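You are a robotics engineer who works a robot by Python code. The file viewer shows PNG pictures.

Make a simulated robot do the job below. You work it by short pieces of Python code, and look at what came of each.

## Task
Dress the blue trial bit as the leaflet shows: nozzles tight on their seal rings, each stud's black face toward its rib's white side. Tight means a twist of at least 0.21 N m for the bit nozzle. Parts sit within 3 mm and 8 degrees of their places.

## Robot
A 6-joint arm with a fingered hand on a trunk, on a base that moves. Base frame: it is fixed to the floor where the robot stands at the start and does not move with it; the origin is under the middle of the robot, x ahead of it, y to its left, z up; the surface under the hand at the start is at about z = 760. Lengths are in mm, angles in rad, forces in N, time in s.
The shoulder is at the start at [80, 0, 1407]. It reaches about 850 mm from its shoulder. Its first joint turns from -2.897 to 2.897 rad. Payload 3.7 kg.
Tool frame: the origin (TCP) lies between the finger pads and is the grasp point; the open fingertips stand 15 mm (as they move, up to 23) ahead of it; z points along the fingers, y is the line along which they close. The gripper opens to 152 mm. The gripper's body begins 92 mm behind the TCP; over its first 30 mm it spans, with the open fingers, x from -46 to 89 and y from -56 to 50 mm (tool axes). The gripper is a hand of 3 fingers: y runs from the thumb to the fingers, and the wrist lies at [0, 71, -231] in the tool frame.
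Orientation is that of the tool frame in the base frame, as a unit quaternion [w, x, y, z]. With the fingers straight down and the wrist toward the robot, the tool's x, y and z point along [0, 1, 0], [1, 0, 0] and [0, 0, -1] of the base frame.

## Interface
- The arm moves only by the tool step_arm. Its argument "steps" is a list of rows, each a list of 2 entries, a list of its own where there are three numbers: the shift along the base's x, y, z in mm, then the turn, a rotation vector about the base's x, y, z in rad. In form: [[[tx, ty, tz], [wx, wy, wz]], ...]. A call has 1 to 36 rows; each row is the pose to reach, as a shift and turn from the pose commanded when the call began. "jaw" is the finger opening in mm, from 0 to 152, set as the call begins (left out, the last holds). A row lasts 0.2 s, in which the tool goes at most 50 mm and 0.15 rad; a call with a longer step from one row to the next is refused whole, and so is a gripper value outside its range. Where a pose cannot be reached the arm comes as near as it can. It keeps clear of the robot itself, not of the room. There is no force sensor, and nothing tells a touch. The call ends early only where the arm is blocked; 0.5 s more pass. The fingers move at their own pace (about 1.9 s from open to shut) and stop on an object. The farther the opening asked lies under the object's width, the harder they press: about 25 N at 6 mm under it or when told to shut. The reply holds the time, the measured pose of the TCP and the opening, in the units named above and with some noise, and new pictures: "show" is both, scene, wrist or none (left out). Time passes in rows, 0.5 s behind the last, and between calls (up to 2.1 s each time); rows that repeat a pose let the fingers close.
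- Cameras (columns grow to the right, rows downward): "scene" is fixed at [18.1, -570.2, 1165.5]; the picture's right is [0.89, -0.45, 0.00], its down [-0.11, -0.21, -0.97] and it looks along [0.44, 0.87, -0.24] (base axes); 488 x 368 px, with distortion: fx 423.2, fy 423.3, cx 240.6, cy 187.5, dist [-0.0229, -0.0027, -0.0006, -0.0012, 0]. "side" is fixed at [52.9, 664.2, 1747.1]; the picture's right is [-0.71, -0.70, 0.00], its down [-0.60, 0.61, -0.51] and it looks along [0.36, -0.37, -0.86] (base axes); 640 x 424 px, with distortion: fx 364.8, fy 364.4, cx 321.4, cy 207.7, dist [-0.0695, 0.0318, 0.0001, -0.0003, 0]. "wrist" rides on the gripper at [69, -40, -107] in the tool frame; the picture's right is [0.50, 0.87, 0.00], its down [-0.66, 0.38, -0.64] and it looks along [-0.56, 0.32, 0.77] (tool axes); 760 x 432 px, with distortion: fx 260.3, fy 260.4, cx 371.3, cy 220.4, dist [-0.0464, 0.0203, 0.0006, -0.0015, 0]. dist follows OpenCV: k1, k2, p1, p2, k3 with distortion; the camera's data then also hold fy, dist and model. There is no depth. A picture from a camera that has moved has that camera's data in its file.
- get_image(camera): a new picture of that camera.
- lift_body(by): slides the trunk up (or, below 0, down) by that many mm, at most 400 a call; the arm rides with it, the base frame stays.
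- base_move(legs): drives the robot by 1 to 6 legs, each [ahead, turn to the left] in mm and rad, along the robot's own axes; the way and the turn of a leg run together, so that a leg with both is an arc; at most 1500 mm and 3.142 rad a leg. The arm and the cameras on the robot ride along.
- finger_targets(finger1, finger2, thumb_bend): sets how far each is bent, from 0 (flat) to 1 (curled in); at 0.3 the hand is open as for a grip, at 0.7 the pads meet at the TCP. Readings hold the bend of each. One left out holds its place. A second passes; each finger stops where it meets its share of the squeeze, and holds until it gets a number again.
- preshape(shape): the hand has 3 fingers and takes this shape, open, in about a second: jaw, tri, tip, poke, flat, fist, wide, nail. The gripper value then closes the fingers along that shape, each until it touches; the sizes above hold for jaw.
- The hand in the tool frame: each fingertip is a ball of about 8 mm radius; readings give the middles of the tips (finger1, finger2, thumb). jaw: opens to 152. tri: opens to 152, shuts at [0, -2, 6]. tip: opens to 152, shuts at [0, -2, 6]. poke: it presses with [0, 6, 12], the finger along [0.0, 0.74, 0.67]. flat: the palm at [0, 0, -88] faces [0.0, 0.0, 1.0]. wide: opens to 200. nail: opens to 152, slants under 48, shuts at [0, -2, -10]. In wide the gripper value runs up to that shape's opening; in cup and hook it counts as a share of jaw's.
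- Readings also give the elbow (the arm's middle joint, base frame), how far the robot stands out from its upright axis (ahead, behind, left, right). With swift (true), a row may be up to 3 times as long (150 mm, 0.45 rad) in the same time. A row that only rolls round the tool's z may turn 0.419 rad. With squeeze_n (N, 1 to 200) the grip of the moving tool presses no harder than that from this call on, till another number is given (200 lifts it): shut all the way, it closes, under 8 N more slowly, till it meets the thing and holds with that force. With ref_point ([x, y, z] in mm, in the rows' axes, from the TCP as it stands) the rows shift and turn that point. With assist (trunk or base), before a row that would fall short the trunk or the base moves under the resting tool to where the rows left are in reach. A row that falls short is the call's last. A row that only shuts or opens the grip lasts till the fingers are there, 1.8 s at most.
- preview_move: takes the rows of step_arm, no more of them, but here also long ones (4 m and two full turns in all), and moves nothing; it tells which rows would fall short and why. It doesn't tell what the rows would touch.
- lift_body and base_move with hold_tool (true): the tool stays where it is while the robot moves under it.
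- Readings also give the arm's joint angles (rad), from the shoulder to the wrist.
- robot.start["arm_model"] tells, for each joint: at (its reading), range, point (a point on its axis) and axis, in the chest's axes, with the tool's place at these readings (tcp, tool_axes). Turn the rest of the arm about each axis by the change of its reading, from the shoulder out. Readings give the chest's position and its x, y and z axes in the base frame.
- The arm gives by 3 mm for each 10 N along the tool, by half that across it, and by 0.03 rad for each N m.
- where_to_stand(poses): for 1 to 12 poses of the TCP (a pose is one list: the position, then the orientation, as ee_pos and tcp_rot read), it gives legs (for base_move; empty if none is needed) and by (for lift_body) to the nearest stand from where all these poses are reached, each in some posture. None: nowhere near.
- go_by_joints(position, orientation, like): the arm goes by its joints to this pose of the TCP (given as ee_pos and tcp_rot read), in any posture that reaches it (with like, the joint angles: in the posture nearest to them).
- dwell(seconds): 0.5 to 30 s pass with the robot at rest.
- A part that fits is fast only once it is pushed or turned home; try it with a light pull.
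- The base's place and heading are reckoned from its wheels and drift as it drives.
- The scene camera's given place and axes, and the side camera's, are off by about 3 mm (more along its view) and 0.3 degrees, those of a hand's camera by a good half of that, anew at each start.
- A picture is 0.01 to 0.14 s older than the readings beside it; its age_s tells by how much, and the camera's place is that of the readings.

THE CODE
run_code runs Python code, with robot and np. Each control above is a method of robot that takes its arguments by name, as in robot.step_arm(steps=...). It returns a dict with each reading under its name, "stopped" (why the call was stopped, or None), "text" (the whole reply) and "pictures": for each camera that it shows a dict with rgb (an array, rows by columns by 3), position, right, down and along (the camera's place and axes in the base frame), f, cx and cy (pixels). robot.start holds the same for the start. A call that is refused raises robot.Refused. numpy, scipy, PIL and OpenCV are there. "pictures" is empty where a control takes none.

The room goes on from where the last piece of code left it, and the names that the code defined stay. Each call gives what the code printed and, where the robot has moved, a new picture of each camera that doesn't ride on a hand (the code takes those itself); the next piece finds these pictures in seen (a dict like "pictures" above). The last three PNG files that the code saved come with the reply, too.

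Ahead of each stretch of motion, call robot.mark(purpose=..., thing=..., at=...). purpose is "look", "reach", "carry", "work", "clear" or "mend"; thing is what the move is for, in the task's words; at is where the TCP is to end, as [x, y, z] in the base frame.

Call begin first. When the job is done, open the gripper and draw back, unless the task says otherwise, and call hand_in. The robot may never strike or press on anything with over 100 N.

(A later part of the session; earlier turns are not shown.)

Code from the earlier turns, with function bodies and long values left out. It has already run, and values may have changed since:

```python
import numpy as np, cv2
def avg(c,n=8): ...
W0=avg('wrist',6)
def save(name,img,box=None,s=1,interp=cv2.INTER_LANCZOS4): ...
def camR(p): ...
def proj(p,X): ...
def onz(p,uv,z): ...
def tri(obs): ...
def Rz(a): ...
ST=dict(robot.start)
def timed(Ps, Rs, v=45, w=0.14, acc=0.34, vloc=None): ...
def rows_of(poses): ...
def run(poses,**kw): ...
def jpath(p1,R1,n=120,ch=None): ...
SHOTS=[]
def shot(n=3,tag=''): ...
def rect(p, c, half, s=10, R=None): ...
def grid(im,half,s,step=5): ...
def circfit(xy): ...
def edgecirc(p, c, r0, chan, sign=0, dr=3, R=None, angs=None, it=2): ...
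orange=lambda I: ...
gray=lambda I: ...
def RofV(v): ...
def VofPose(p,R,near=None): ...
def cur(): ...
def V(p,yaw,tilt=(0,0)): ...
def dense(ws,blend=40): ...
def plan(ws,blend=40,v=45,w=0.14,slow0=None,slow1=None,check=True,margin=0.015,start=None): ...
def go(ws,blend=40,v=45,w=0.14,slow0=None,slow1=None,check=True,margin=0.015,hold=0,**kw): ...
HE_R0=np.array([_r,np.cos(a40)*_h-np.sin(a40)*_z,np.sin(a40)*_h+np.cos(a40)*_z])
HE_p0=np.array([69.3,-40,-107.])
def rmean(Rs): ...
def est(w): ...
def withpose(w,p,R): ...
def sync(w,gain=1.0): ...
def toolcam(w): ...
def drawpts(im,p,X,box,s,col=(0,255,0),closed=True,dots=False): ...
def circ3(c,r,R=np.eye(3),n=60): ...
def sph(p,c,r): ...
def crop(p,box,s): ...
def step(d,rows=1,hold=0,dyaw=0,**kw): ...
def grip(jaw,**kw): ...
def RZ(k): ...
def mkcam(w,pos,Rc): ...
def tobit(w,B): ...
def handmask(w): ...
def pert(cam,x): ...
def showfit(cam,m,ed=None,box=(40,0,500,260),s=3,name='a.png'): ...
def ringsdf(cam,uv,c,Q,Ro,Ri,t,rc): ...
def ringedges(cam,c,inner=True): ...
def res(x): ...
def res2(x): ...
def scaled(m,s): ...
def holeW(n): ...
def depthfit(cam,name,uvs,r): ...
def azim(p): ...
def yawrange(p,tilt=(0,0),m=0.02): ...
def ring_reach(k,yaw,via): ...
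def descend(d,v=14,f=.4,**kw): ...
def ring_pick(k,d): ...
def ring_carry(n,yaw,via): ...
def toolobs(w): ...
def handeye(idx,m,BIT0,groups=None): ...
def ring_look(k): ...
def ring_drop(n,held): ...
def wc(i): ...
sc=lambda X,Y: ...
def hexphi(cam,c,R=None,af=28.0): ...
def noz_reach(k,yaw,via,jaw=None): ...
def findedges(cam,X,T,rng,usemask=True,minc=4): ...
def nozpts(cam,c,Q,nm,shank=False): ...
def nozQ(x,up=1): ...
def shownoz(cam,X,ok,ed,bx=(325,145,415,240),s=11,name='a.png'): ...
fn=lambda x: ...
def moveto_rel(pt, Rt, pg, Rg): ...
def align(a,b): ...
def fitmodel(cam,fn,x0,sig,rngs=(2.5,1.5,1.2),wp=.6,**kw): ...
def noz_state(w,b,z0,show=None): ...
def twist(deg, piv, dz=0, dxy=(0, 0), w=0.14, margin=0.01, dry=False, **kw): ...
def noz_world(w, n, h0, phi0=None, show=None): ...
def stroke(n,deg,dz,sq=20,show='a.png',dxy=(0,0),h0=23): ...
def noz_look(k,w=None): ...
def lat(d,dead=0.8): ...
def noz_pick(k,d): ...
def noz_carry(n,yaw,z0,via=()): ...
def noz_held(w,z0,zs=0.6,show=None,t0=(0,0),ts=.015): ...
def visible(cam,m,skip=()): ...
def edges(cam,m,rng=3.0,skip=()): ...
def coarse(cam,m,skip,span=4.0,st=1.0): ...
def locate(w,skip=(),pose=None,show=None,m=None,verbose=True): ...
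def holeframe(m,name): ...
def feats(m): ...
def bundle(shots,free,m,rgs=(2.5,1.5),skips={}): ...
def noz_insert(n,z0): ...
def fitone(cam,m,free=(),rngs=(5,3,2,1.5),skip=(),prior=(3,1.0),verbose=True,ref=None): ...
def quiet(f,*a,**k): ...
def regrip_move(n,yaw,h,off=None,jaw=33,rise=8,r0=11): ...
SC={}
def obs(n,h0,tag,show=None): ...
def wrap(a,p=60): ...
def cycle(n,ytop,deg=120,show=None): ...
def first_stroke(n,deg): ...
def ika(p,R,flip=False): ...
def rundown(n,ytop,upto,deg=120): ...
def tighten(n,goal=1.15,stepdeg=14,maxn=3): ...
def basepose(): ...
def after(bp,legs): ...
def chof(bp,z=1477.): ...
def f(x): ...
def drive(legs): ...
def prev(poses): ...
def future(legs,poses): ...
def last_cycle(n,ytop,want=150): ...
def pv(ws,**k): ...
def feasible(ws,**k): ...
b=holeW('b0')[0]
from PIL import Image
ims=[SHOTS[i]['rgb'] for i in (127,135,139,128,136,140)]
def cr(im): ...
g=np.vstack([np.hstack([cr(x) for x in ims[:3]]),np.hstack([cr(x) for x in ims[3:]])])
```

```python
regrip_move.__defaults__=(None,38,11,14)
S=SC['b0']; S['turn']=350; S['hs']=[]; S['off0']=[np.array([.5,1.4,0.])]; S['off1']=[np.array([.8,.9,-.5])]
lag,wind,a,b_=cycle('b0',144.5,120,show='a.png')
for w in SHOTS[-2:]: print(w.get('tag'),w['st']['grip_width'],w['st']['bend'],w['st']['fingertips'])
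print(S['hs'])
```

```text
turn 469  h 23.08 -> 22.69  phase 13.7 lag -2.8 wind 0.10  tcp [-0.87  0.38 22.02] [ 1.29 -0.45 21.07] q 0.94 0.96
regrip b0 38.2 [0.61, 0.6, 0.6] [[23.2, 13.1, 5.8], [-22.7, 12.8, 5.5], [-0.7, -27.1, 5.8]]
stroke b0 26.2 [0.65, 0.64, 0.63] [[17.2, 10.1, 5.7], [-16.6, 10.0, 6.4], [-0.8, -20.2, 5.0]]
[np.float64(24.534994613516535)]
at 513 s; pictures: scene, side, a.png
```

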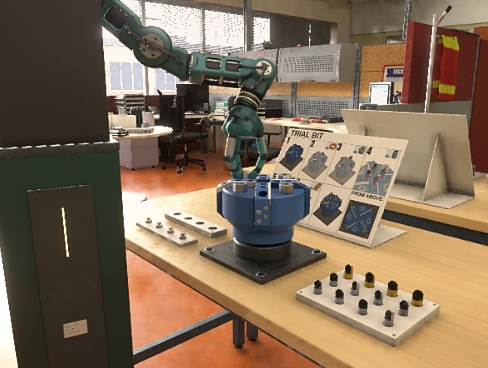

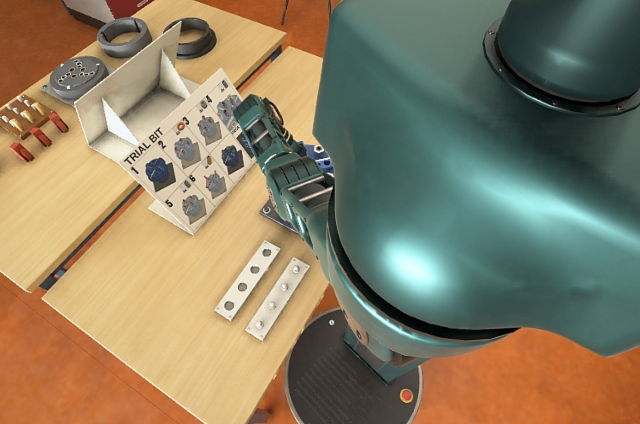

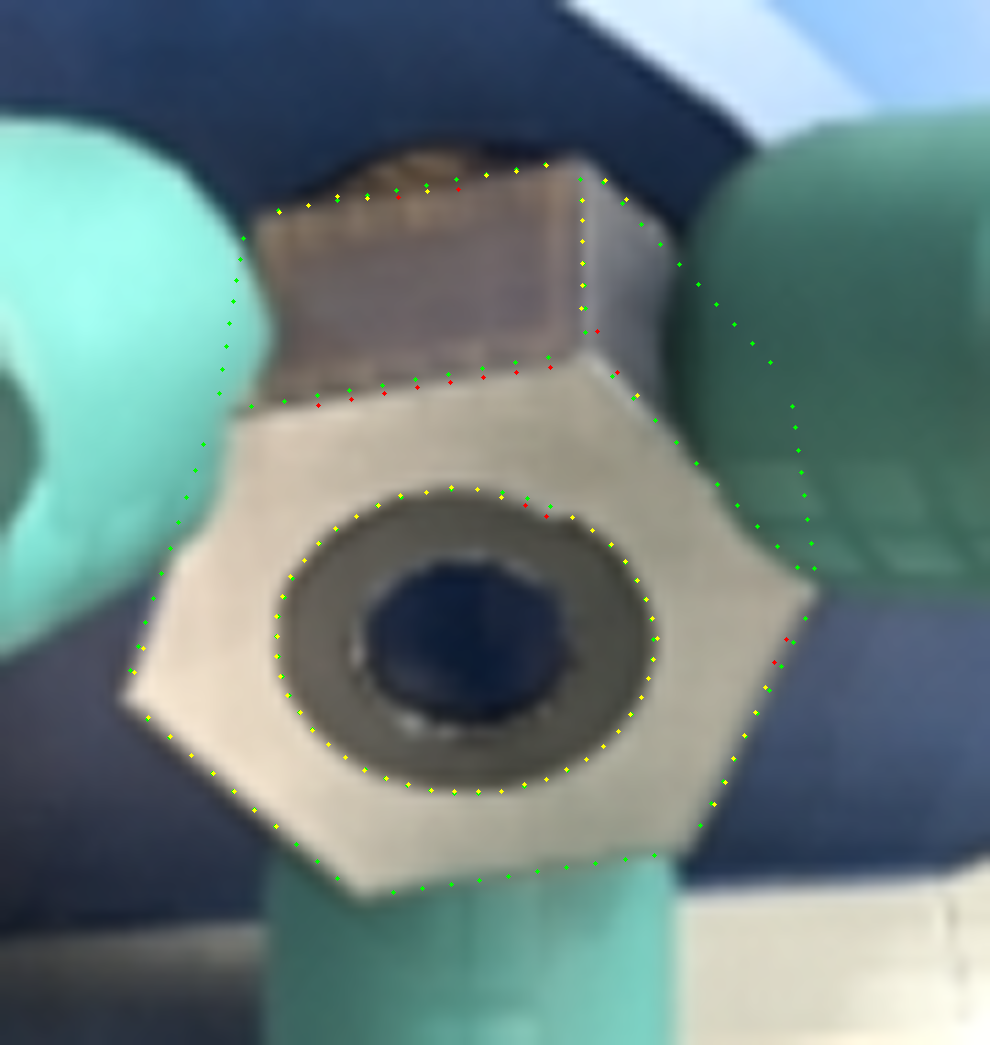

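```python
regrip_move.__defaults__=(None,35.5,10,12)
rundown('b0',144.5,1330)
print(SC['b0']['turn'],[w['st']['grip_width'] for w in SHOTS[-14:]])
```

```text
turn 589  h 22.54 -> 22.26  phase 9.9 lag -1.0 wind -0.07  tcp [-0.58 -0.27 21.42] [ 0.19  0.18 20.68] q 0.96 0.93
turn 709  h 22.04 -> 21.63  phase 8.2 lag -1.8 wind 0.32  tcp [ 0.04 -0.42 22.45] [ 0.43 -0.17 21.46] q 0.96 0.97
turn 829  h 21.53 -> 21.25  phase 6.7 lag -0.6 wind -0.12  tcp [ 0.73  0.39 23.54] [-0.04 -1.31 22.76] q 0.96 0.91
turn 949  h 20.95 -> 20.62  phase 6.2 lag -0.6 wind 0.11  tcp [ 0.04 -0.58 22.17] [-0.37  0.13 21.1 ] q 0.96 0.92
turn 1069  h 20.44 -> 20.21  phase 4.3 lag 1.0 wind -0.11  tcp [-0.46  0.16 20.05] [ 0.2  -0.19 19.34] q 0.97 0.93
turn 1189  h 19.97 -> 19.67  phase 4.4 lag 1.0 wind 0.21  tcp [-1.05 -0.3  20.12] [ 0.19  0.89 19.31] q 0.97 0.92
turn 1309  h 19.52 -> 19.21  phase 4.2 lag 1.8 wind -0.02  tcp [ 0.58  1.45 21.15] [ 0.68 -1.55 20.57] q 0.96 0.95
h0 [24.53 24.49 24.5  24.48 24.41 24.39 24.43 24.48]
1309.5854086084128 [35.0, 24.0, 35.3, 24.7, 34.8, 25.1, 36.2, 24.9, 36.5, 23.4, 37.7, 25.2, 35.1, 23.9]
at 581 s; pictures: scene, side, a.png
```

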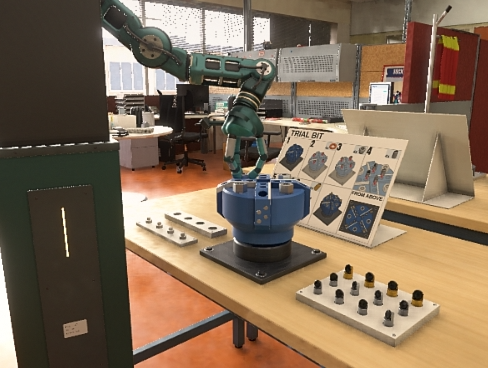

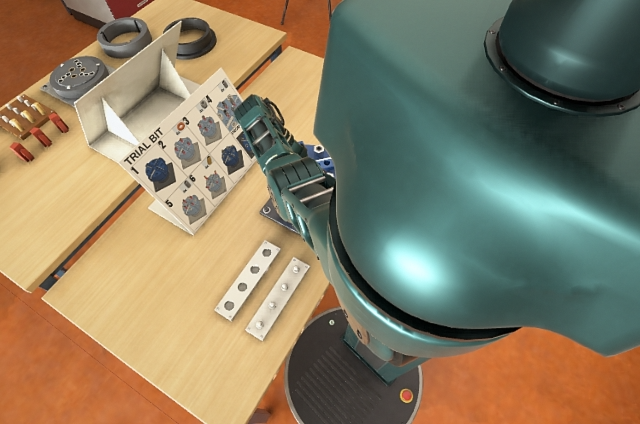

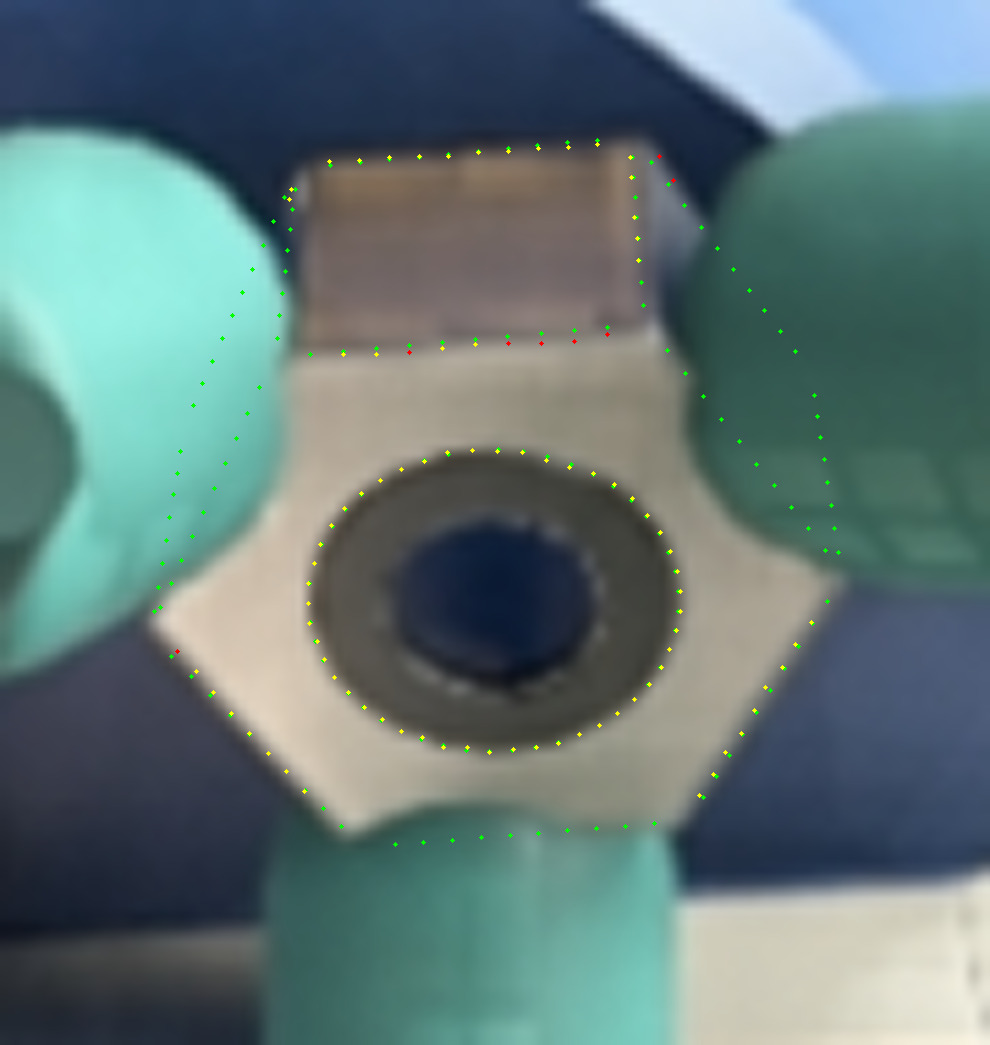

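```python
print({n:round(float(SC[n]['turn'])) for n in SC},{n:(round(float(SC[n]['last'][1]['h']),2)) for n in SC})
regrip_move.__defaults__=(None,34.5,9,11)
last_cycle('b0',145,want=154)
```

```text
{'b2': 1482, 'b1': 1455, 'b0': 1310} {'b2': 18.64, 'b1': 18.87, 'b0': 19.21}
deg 130 turn 1434 h 18.99 -> 18.93 lag 4.7 wind 0.90 (start 0.01) [-0.14 -0.86 19.91] [1.95, 0.77, 0.0, 0.667, -0.443, -1.983, -0.723]
at 590 s; pictures: scene, side, a.png
```

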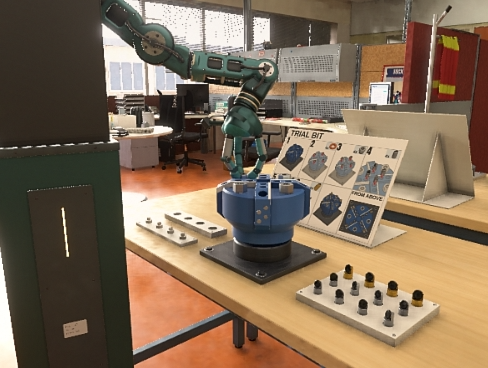

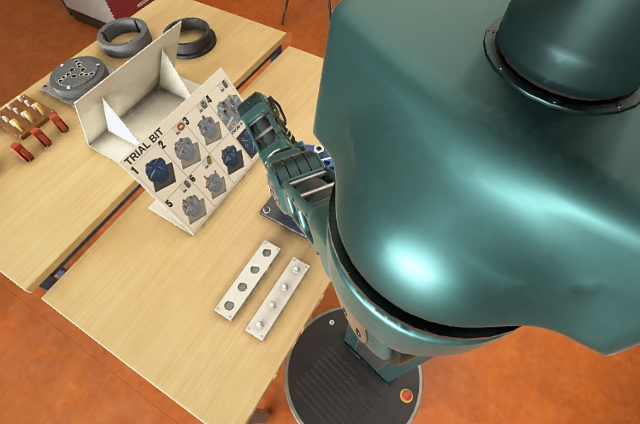

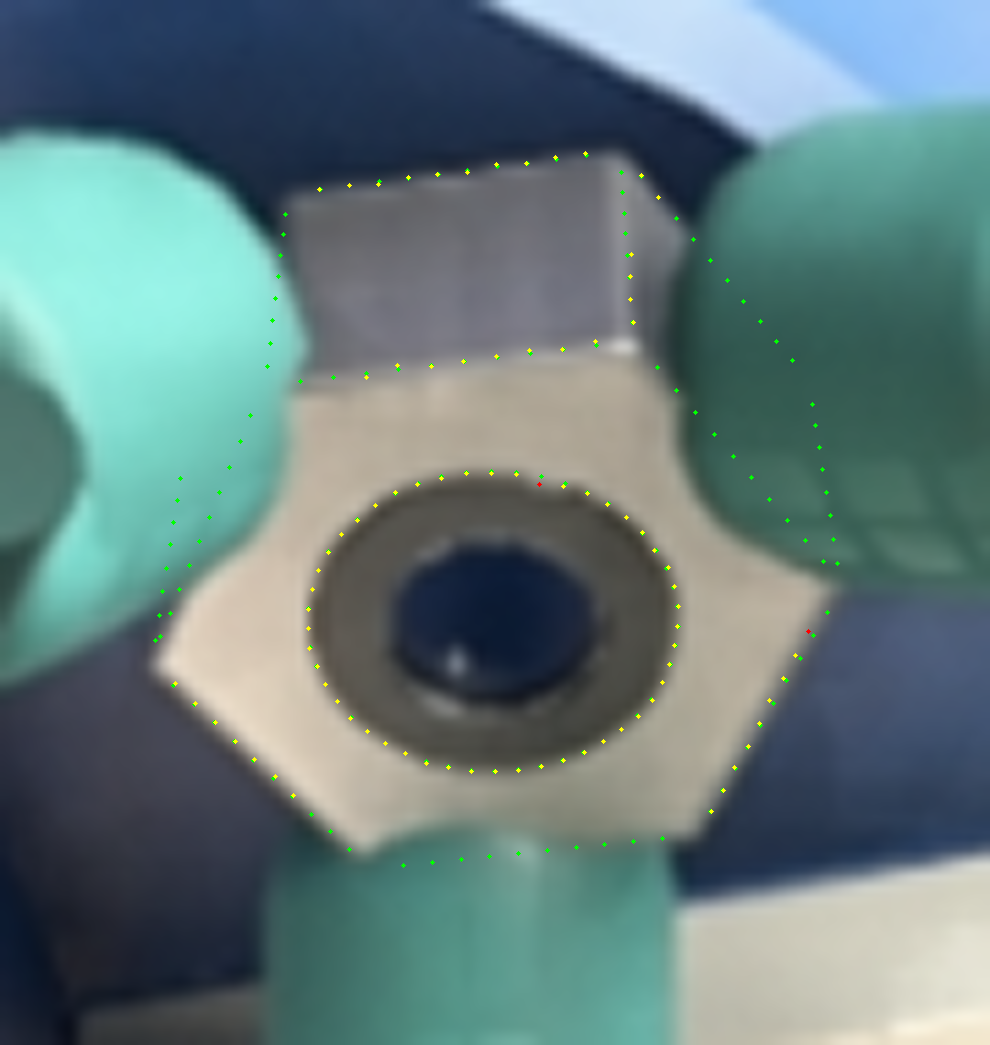

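```python
a,b_=SC['b0']['last']
for d in (16,14,12,10,8,6,4):
    try: twist(d,b_['piv'],dry=True,margin=.003); print('room for',d); break
    except AssertionError as ex: print(d,ex)
print(cur())
```

```text
16 ('limit', np.float64(5.981908747068036), array([ 1.97,  0.81,  0.  ,  0.58, -0.35, -2.  , -0.55]))
14 ('limit', np.float64(7.058037241096604), array([ 1.97,  0.81,  0.  ,  0.59, -0.36, -2.  , -0.57]))
12 ('limit', np.float64(4.436046388907094), array([ 1.97,  0.82,  0.  ,  0.57, -0.34, -2.01, -0.53]))
10 ('limit', np.float64(7.000718322459345), array([ 1.97,  0.81,  0.  ,  0.59, -0.36, -2.  , -0.57]))
8 ('limit', np.float64(7.000000000000017), array([ 1.97,  0.81,  0.  ,  0.59, -0.36, -2.  , -0.57]))
room for 6
[484.25 341.13 957.89  15.     0.     0.  ]
at 590 s; pictures: none, as the robot has not moved
```

```python
regrip_move.__defaults__=(None,34.5,8,13)
lag,wind,a,b_=cycle('b0',145,26,show='a.png')
print(tighten('b0'))
```

```text
turn 1448  h 18.54 -> 18.68  phase 0.5 lag 10.7 wind 1.05  tcp [ 0.77  0.43 21.75] [ 1.12  0.09 21.28] q 0.97 0.97
  state: lag 10.7 wind 1.06 h 18.68 ph 40.1 yaw 117.9
  nozzle went 13.8 turn 1462
  state: lag 10.7 wind 1.18 h 18.73 ph 26.3 yaw 103.9
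True
at 599 s; pictures: scene, side, a.png
```

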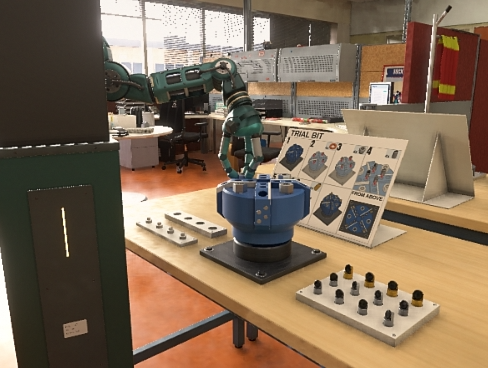

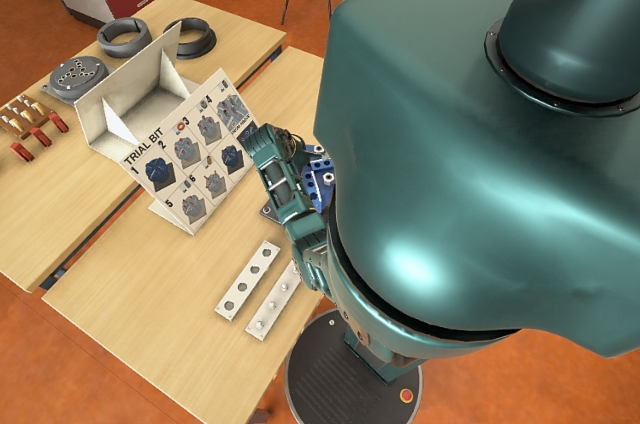

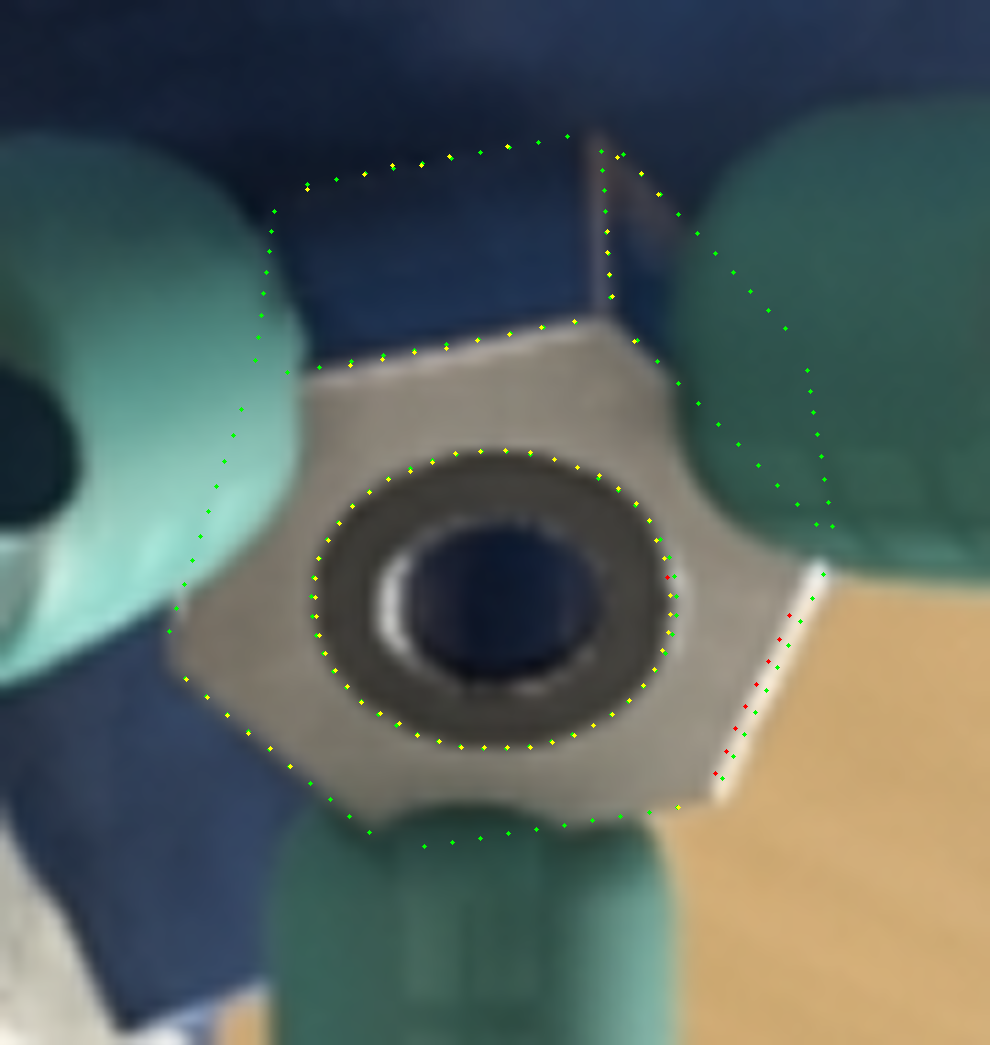

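```python
a,b_=SC['b0']['last']; print('bit turned?',b_['y']-b_['ym'])
sc=avg('scene',8); SCN=sc
save('a.png',sc['rgb'],(290,255,450,350),10)
tc=np.array([560,-35,790.])
for i,w in enumerate(SHOTS):
    c=w; 
    try:
        u=proj(c,tc); d=(tc-c['position'])@c['along']
        if d>0 and 0<u[0]<760 and 0<u[1]<432: print(i,w.get('tag'),np.round(u),round(float(np.linalg.norm(tc-c['position']))),np.round(c['position']))
    except Exception as e: pass
print('W0',proj(W0,tc),W0['position'])
```

```text
bit turned? 0.05401394971006823
12 ring over b1 [112. 150.] 442 [ 355.  231. 1078.]
13 ring at b1 [100. 155.] 432 [ 356.  232. 1062.]
14 ring at b1 [102. 159.] 431 [ 353.  229. 1060.]
15 ring at b1 [101. 158.] 432 [ 354.  231. 1060.]
16 ring dropped b1 [ 99. 157.] 430 [ 354.  230. 1059.]
20 ring over b2 [177. 154.] 393 [ 442.  206. 1077.]
21 ring at b2 [170. 162.] 382 [ 440.  206. 1062.]
22 ring at b2 [168. 162.] 382 [ 441.  207. 1060.]
23 ring at b2 [167. 160.] 380 [ 444.  207. 1060.]
24 ring dropped b2 [167. 160.] 380 [ 444.  207. 1060.]
39 noz0 stroke1 [158. 213.] 458 [ 499.  326. 1065.]
41 stroke b3 [156. 212.] 459 [ 503.  327. 1067.]
43 stroke b3 [154. 210.] 456 [ 503.  325. 1065.]
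45 stroke b3 [153. 210.] 457 [ 501.  324. 1066.]
47 stroke b3 [152. 209.] 458 [ 502.  325. 1067.]
49 stroke b3 [154. 208.] 457 [ 503.  325. 1066.]
51 stroke b3 [152. 209.] 457 [ 502.  325. 1066.]
53 stroke b3 [153. 208.] 458 [ 501.  324. 1068.]
55 stroke b3 [152. 209.] 457 [ 503.  324. 1066.]
57 stroke b3 [151. 210.] 453 [ 501.  323. 1062.]
59 stroke b3 [151. 206.] 457 [ 502.  325. 1065.]
61 stroke b3 [143. 204.] 454 [ 501.  323. 1063.]
62 final b3 [159. 218.] 457 [ 504.  327. 1063.]
72 stroke b2 [260. 233.] 412 [ 460.  253. 1068.]
74 stroke b2 [258. 234.] 410 [ 459.  251. 1066.]
76 stroke b2 [257. 235.] 410 [ 458.  252. 1065.]
78 stroke b2 [258. 235.] 411 [ 457.  251. 1066.]
80 stroke b2 [257. 234.] 411 [ 457.  251. 1066.]
82 stroke b2 [257. 234.] 408 [ 459.  250. 1063.]
84 stroke b2 [258. 234.] 409 [ 459.  249. 1066.]
86 stroke b2 [257. 233.] 409 [ 459.  252. 1064.]
88 stroke b2 [257. 235.] 409 [ 458.  252. 1062.]
90 stroke b2 [257. 234.] 408 [ 457.  250. 1063.]
92 stroke b2 [257. 235.] 409 [ 460.  252. 1064.]
94 stroke b2 [260. 236.] 410 [ 460.  252. 1064.]
98 tight b2 [101.  36.] 359 [ 450.  170. 1063.]
99 released b2 [107.  46.] 361 [ 449.  172. 1064.]
106 stroke b1 [329. 287.] 484 [ 386.  320. 1068.]
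108 stroke b1 [327. 289.] 480 [ 384.  317. 1065.]
110 stroke b1 [326. 286.] 481 [ 385.  316. 1068.]
112 stroke b1 [322. 287.] 479 [ 386.  317. 1065.]
114 stroke b1 [318. 286.] 480 [ 384.  318. 1065.]
116 stroke b1 [317. 286.] 480 [ 383.  317. 1064.]
118 stroke b1 [320. 286.] 479 [ 382.  315. 1063.]
120 stroke b1 [319. 287.] 480 [ 382.  317. 1064.]
122 stroke b1 [318. 287.] 481 [ 381.  318. 1063.]
124 stroke b1 [319. 285.] 479 [ 383.  315. 1065.]
126 stroke b1 [319. 285.] 478 [ 383.  315. 1064.]
128 stroke b1 [394. 291.] 480 [ 412.  332. 1062.]
134 stroke b0 [224. 279.] 527 [ 421.  392. 1065.]
136 stroke b0 [216. 279.] 525 [ 420.  389. 1065.]
138 stroke b0 [218. 276.] 525 [ 422.  390. 1066.]
140 stroke b0 [218. 276.] 524 [ 421.  389. 1066.]
142 stroke b0 [219. 278.] 523 [ 423.  388. 1064.]
144 stroke b0 [218. 277.] 525 [ 421.  391. 1063.]
146 stroke b0 [216. 277.] 525 [ 421.  390. 1065.]
148 stroke b0 [218. 276.] 524 [ 422.  389. 1066.]
150 stroke b0 [218. 277.] 525 [ 420.  390. 1064.]
152 stroke b0 [217. 278.] 522 [ 421.  388. 1062.]
154 stroke b0 [218. 277.] 524 [ 421.  390. 1063.]
156 stroke b0 [218. 278.] 523 [ 421.  388. 1063.]
158 stroke b0 [250. 292.] 529 [ 427.  399. 1062.]
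W0 [480.87 -11.98] [ 499.   -82.2 1029.9]
at 599 s; pictures: a.png
```

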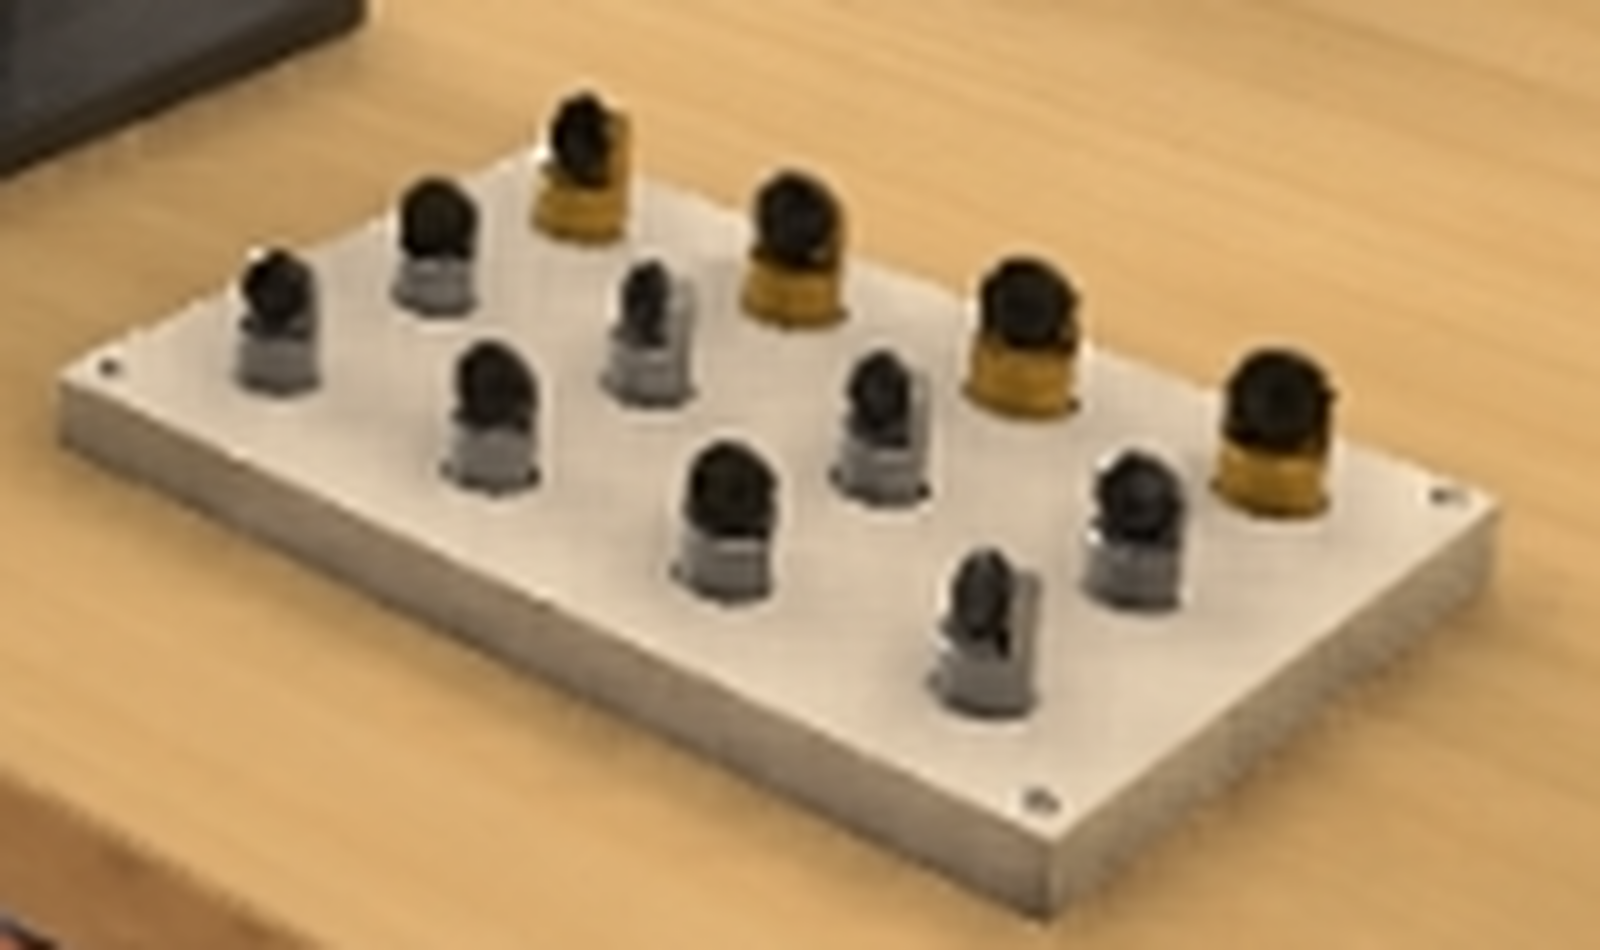

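```python
save('a.png',W0['rgb'],(300,0,700,140),4)
w=SHOTS[20]; save('b.png',w['rgb'],(90,80,260,240),7)
w=SHOTS[98]; save('c.png',w['rgb'],(0,0,220,130),7)
```

```text
at 599 s; pictures: a.png, b.png, c.png
```

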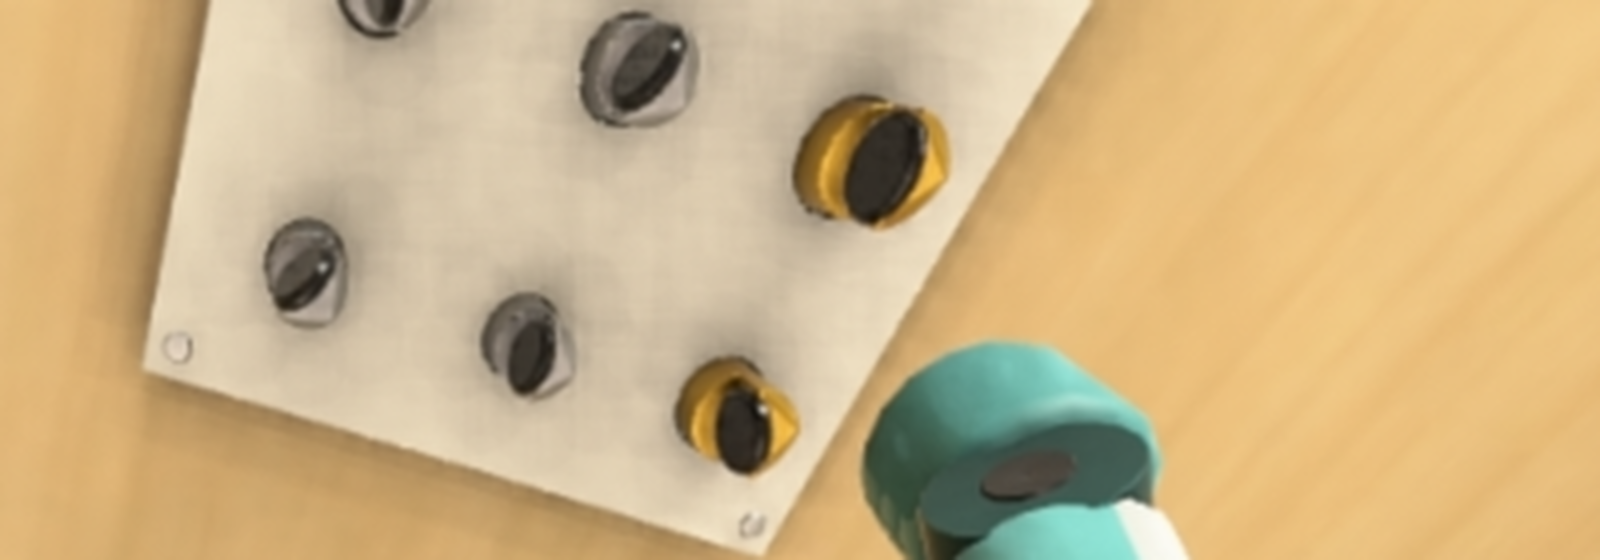

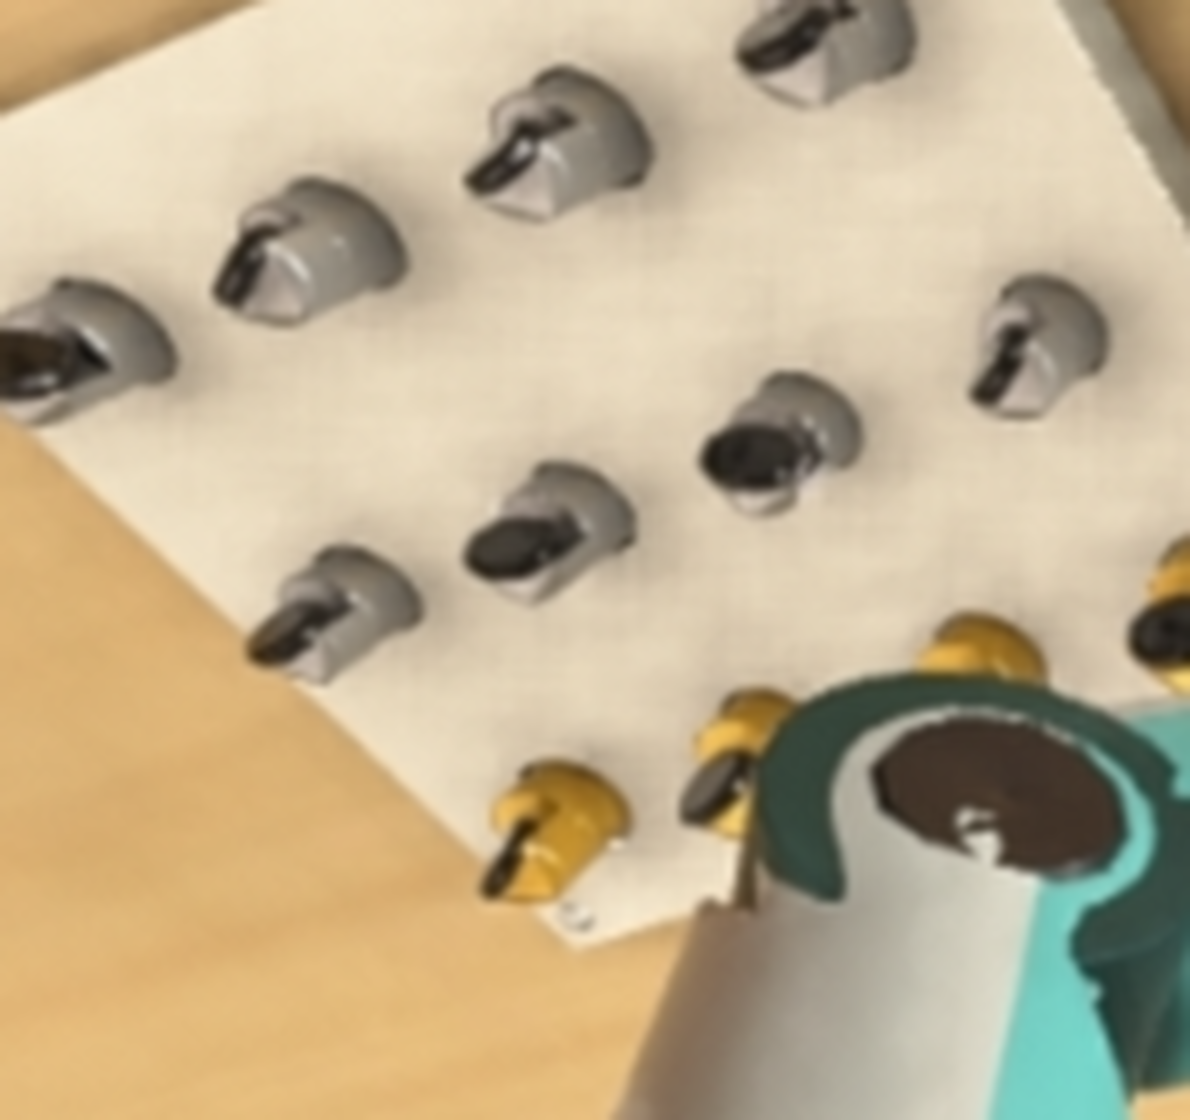

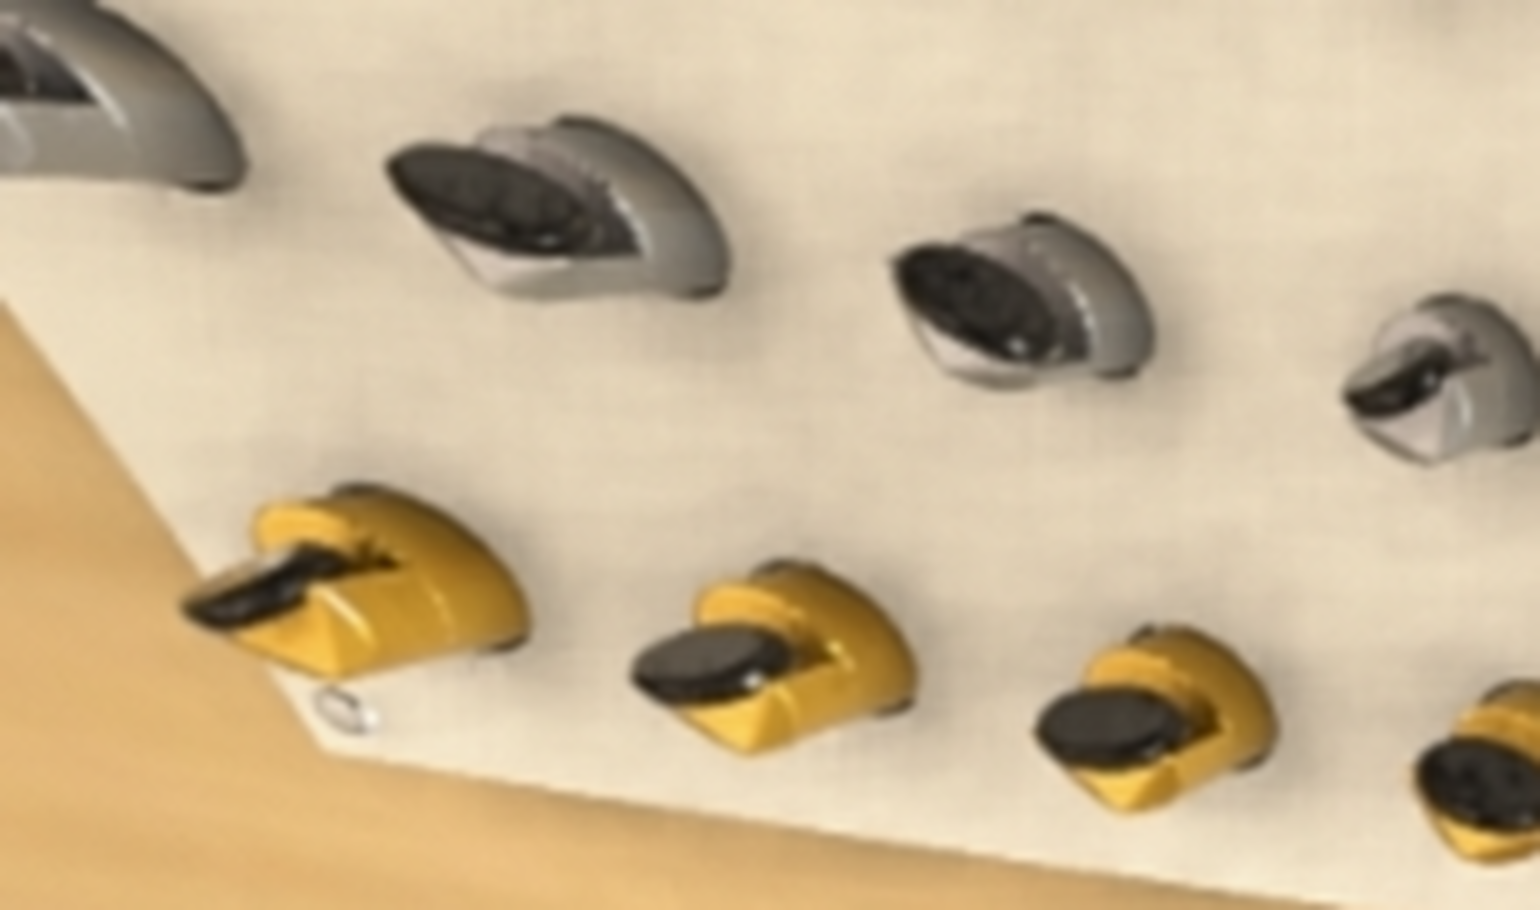

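```python
from scipy.spatial import ConvexHull
def lcam(i):
    w=SHOTS[i]
    if 'loc' not in w: quiet(locate,w)
    c=withpose(w,*w['loc']); c['mask']=w.get('mask',handmask(w)); return c
for i in (12,16,20,24,98,99,72,94,39,62):
    w=SHOTS[i]; print(i,'loc' in w,w.get('q'), (w['loc'][0]-est(w)[0]) if 'loc' in w else None)
# tray corners from scene and wrist pictures
sc_pts={'A':(290+5.8,255+38.0),'B':(290+104.9,255+83.8),'C':(290+149.7,255+50.2),'D':(290+55.0,255+14.6)}
W0c=withpose(W0,*(lambda R:(W0['position']-R@HE_p0,R))(camR(W0).T@HE_R0))
for k,uv in sc_pts.items(): print(k,onz(SCN,np.array(uv)-.45,777))
print('W0 B',onz(W0c,(300+143/4-.4,368/4-.4),777),'C',onz(W0c,(300+765/4-.4,556/4-.4),777))
c=lcam(98); print('98 C',onz(c,(325/7-.43,748/7-.43),777)); c=lcam(20); print('20 C',onz(c,(90+580/7-.43,80+948/7-.43),777))
```

```text
12 True None [ 0.54 -1.02  0.38]
16 True None [ 0.37 -0.06  0.53]
20 True 0.9233870967741935 [ 0.25 -0.07  0.56]
24 True 0.9434389140271493 [-0.71  0.21  0.12]
98 True 0.9483870967741935 [0.12 0.59 0.06]
99 True 0.9784615384615385 [-0.05  0.62 -0.53]
72 True 0.960960960960961 [-0.22 -1.13 -1.2 ]
94 True 0.9552715654952076 [ 0.24 -0.72 -0.71]
39 True 0.9556213017751479 [-0.2  -1.19  0.63]
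62 True 0.913946587537092 [-0.04 -0.36 -0.01]
A [449.52  43.18 777.  ]
B [ 502.64 -156.18  777.  ]
C [ 656.14 -117.55  777.  ]
D [604.86  82.92 777.  ]
W0 B [ 503.86 -151.69  777.  ] C [ 659.33 -112.37  777.  ]
98 C [ 660.51 -106.12  777.  ]
20 C [ 661.06 -105.19  777.  ]
at 599 s; pictures: none, as the robot has not moved
```

```python
Cc=tri([(SCN,np.array(sc_pts['C'])-.45),(W0c,(300+765/4-.4,556/4-.4)),(lcam(98),(325/7-.43,748/7-.43)),(lcam(20),(90+580/7-.43,80+948/7-.43))]); print(Cc)
zt=Cc[0][2]
P4={k:onz(SCN,np.array(uv)-.45,zt) for k,uv in sc_pts.items()}; print(P4)
print([np.linalg.norm(P4[a]-P4[b]) for a,b in ('AB','BC','CD','DA')], np.degrees(np.arctan2(*(P4['C']-P4['B'])[1::-1])),np.degrees(np.arctan2(*(P4['A']-P4['B'])[1::-1])))
# stud model; z=0 at the shoulder, x = facing
SP={'g':dict(R=8.,H=11.,xb=1.,xt=-2.,rd=7.,t=2.,xc=1.5,zc=7.5,be=.3,L=22.,hs=9.),'o':dict(R=9.5,H=13.,xb=1.,xt=-2.5,rd=8.3,t=2.,xc=1.5,zc=8.8,be=.3,L=22.,hs=9.)}
_A=np.linspace(0,2*np.pi,48,endpoint=False)
def sparts(s,zlow):
    R=s['R']; c=np.c_[np.cos(_A),np.sin(_A),0*_A]
    sh=np.r_[c*R,c*R+[0,0,zlow]]
    def arc(x0,z):
        a0=np.arccos(np.clip(x0/R,-1,1)); a=np.linspace(a0,2*np.pi-a0,24); return np.c_[R*np.cos(a),R*np.sin(a),0*a+z]
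    hd=np.r_[arc(s['xb'],0),arc(s['xt'],s['H'])]
    n=np.array([np.cos(s['be']),0,np.sin(s['be'])]); up=np.array([-n[2],0,n[0]]); cc=np.array([s['xc'],0,s['zc']])
    ring=cc+s['rd']*(np.cos(_A)[:,None]*[0,1,0]+np.sin(_A)[:,None]*up)
    return sh,hd,np.r_[ring,ring-n*s['t']]
def drawstuds(cam,studs,box,s,name=None,cols=((255,0,0),(0,120,255),(0,255,0))):
    x0,y0,x1,y1=box; im=cv2.resize(cam['rgb'][y0:y1,x0:x1],None,fx=s,fy=s,interpolation=cv2.INTER_CUBIC).copy()
    for (p,Q,sp,zl) in studs:
        for P,col in zip(sparts(sp,zl),cols):
            X=p+P@Q.T
            if ((X-cam['position'])@cam['along']).min()<20: continue
            uv=(proj(cam,X)-[x0,y0]+.5)*s-.5
            if np.abs(uv).max()>1e4: continue
            h=ConvexHull(uv).vertices; cv2.polylines(im,[np.round(uv[h]*16).astype(np.int32)],True,col,1,cv2.LINE_AA,4)
    if name: Image.fromarray(im).save(name)
    return im
cen=np.mean(list(P4.values()),0); TR=np.r_[cen,np.radians(14.5),50,50]
PHI={(r,c):195. for r in range(3) for c in range(4)}
def studW(r,c,TR=None,phi=None,hs=None):
    TR=globals()['TR'] if TR is None else TR; sp=SP['o' if r==2 else 'g']; hs=sp['hs'] if hs is None else hs
    p=TR[:3]+Rz(TR[3])@[(r-1)*TR[4],(1.5-c)*TR[5],hs]
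    return p,Rz(np.radians(PHI[r,c] if phi is None else phi)),sp,-hs
allst=lambda:[studW(r,c) for r in range(3) for c in range(4)]
drawstuds(SCN,allst(),(290,255,450,350),10,'a.png'); drawstuds(lcam(20),allst(),(70,70,290,230),7,'b.png'); drawstuds(W0c,allst(),(330,0,590,140),6,'c.png');
```

```text
(array([ 664.53, -111.92,  771.18]), [0.44, 1.86, 0.43, 0.8])
{'A': array([455.98,  52.37, 771.18]), 'B': array([ 509.89, -149.98,  771.18]), 'C': array([ 665.7 , -110.77,  771.18]), 'D': array([613.65,  92.71, 771.18])}
[np.float64(209.41064919439194), np.float64(160.66553916150383), np.float64(210.03293465779333), np.float64(162.742599361645)] 14.124616474008306 104.91804284018127
at 599 s; pictures: a.png, b.png, c.png
```

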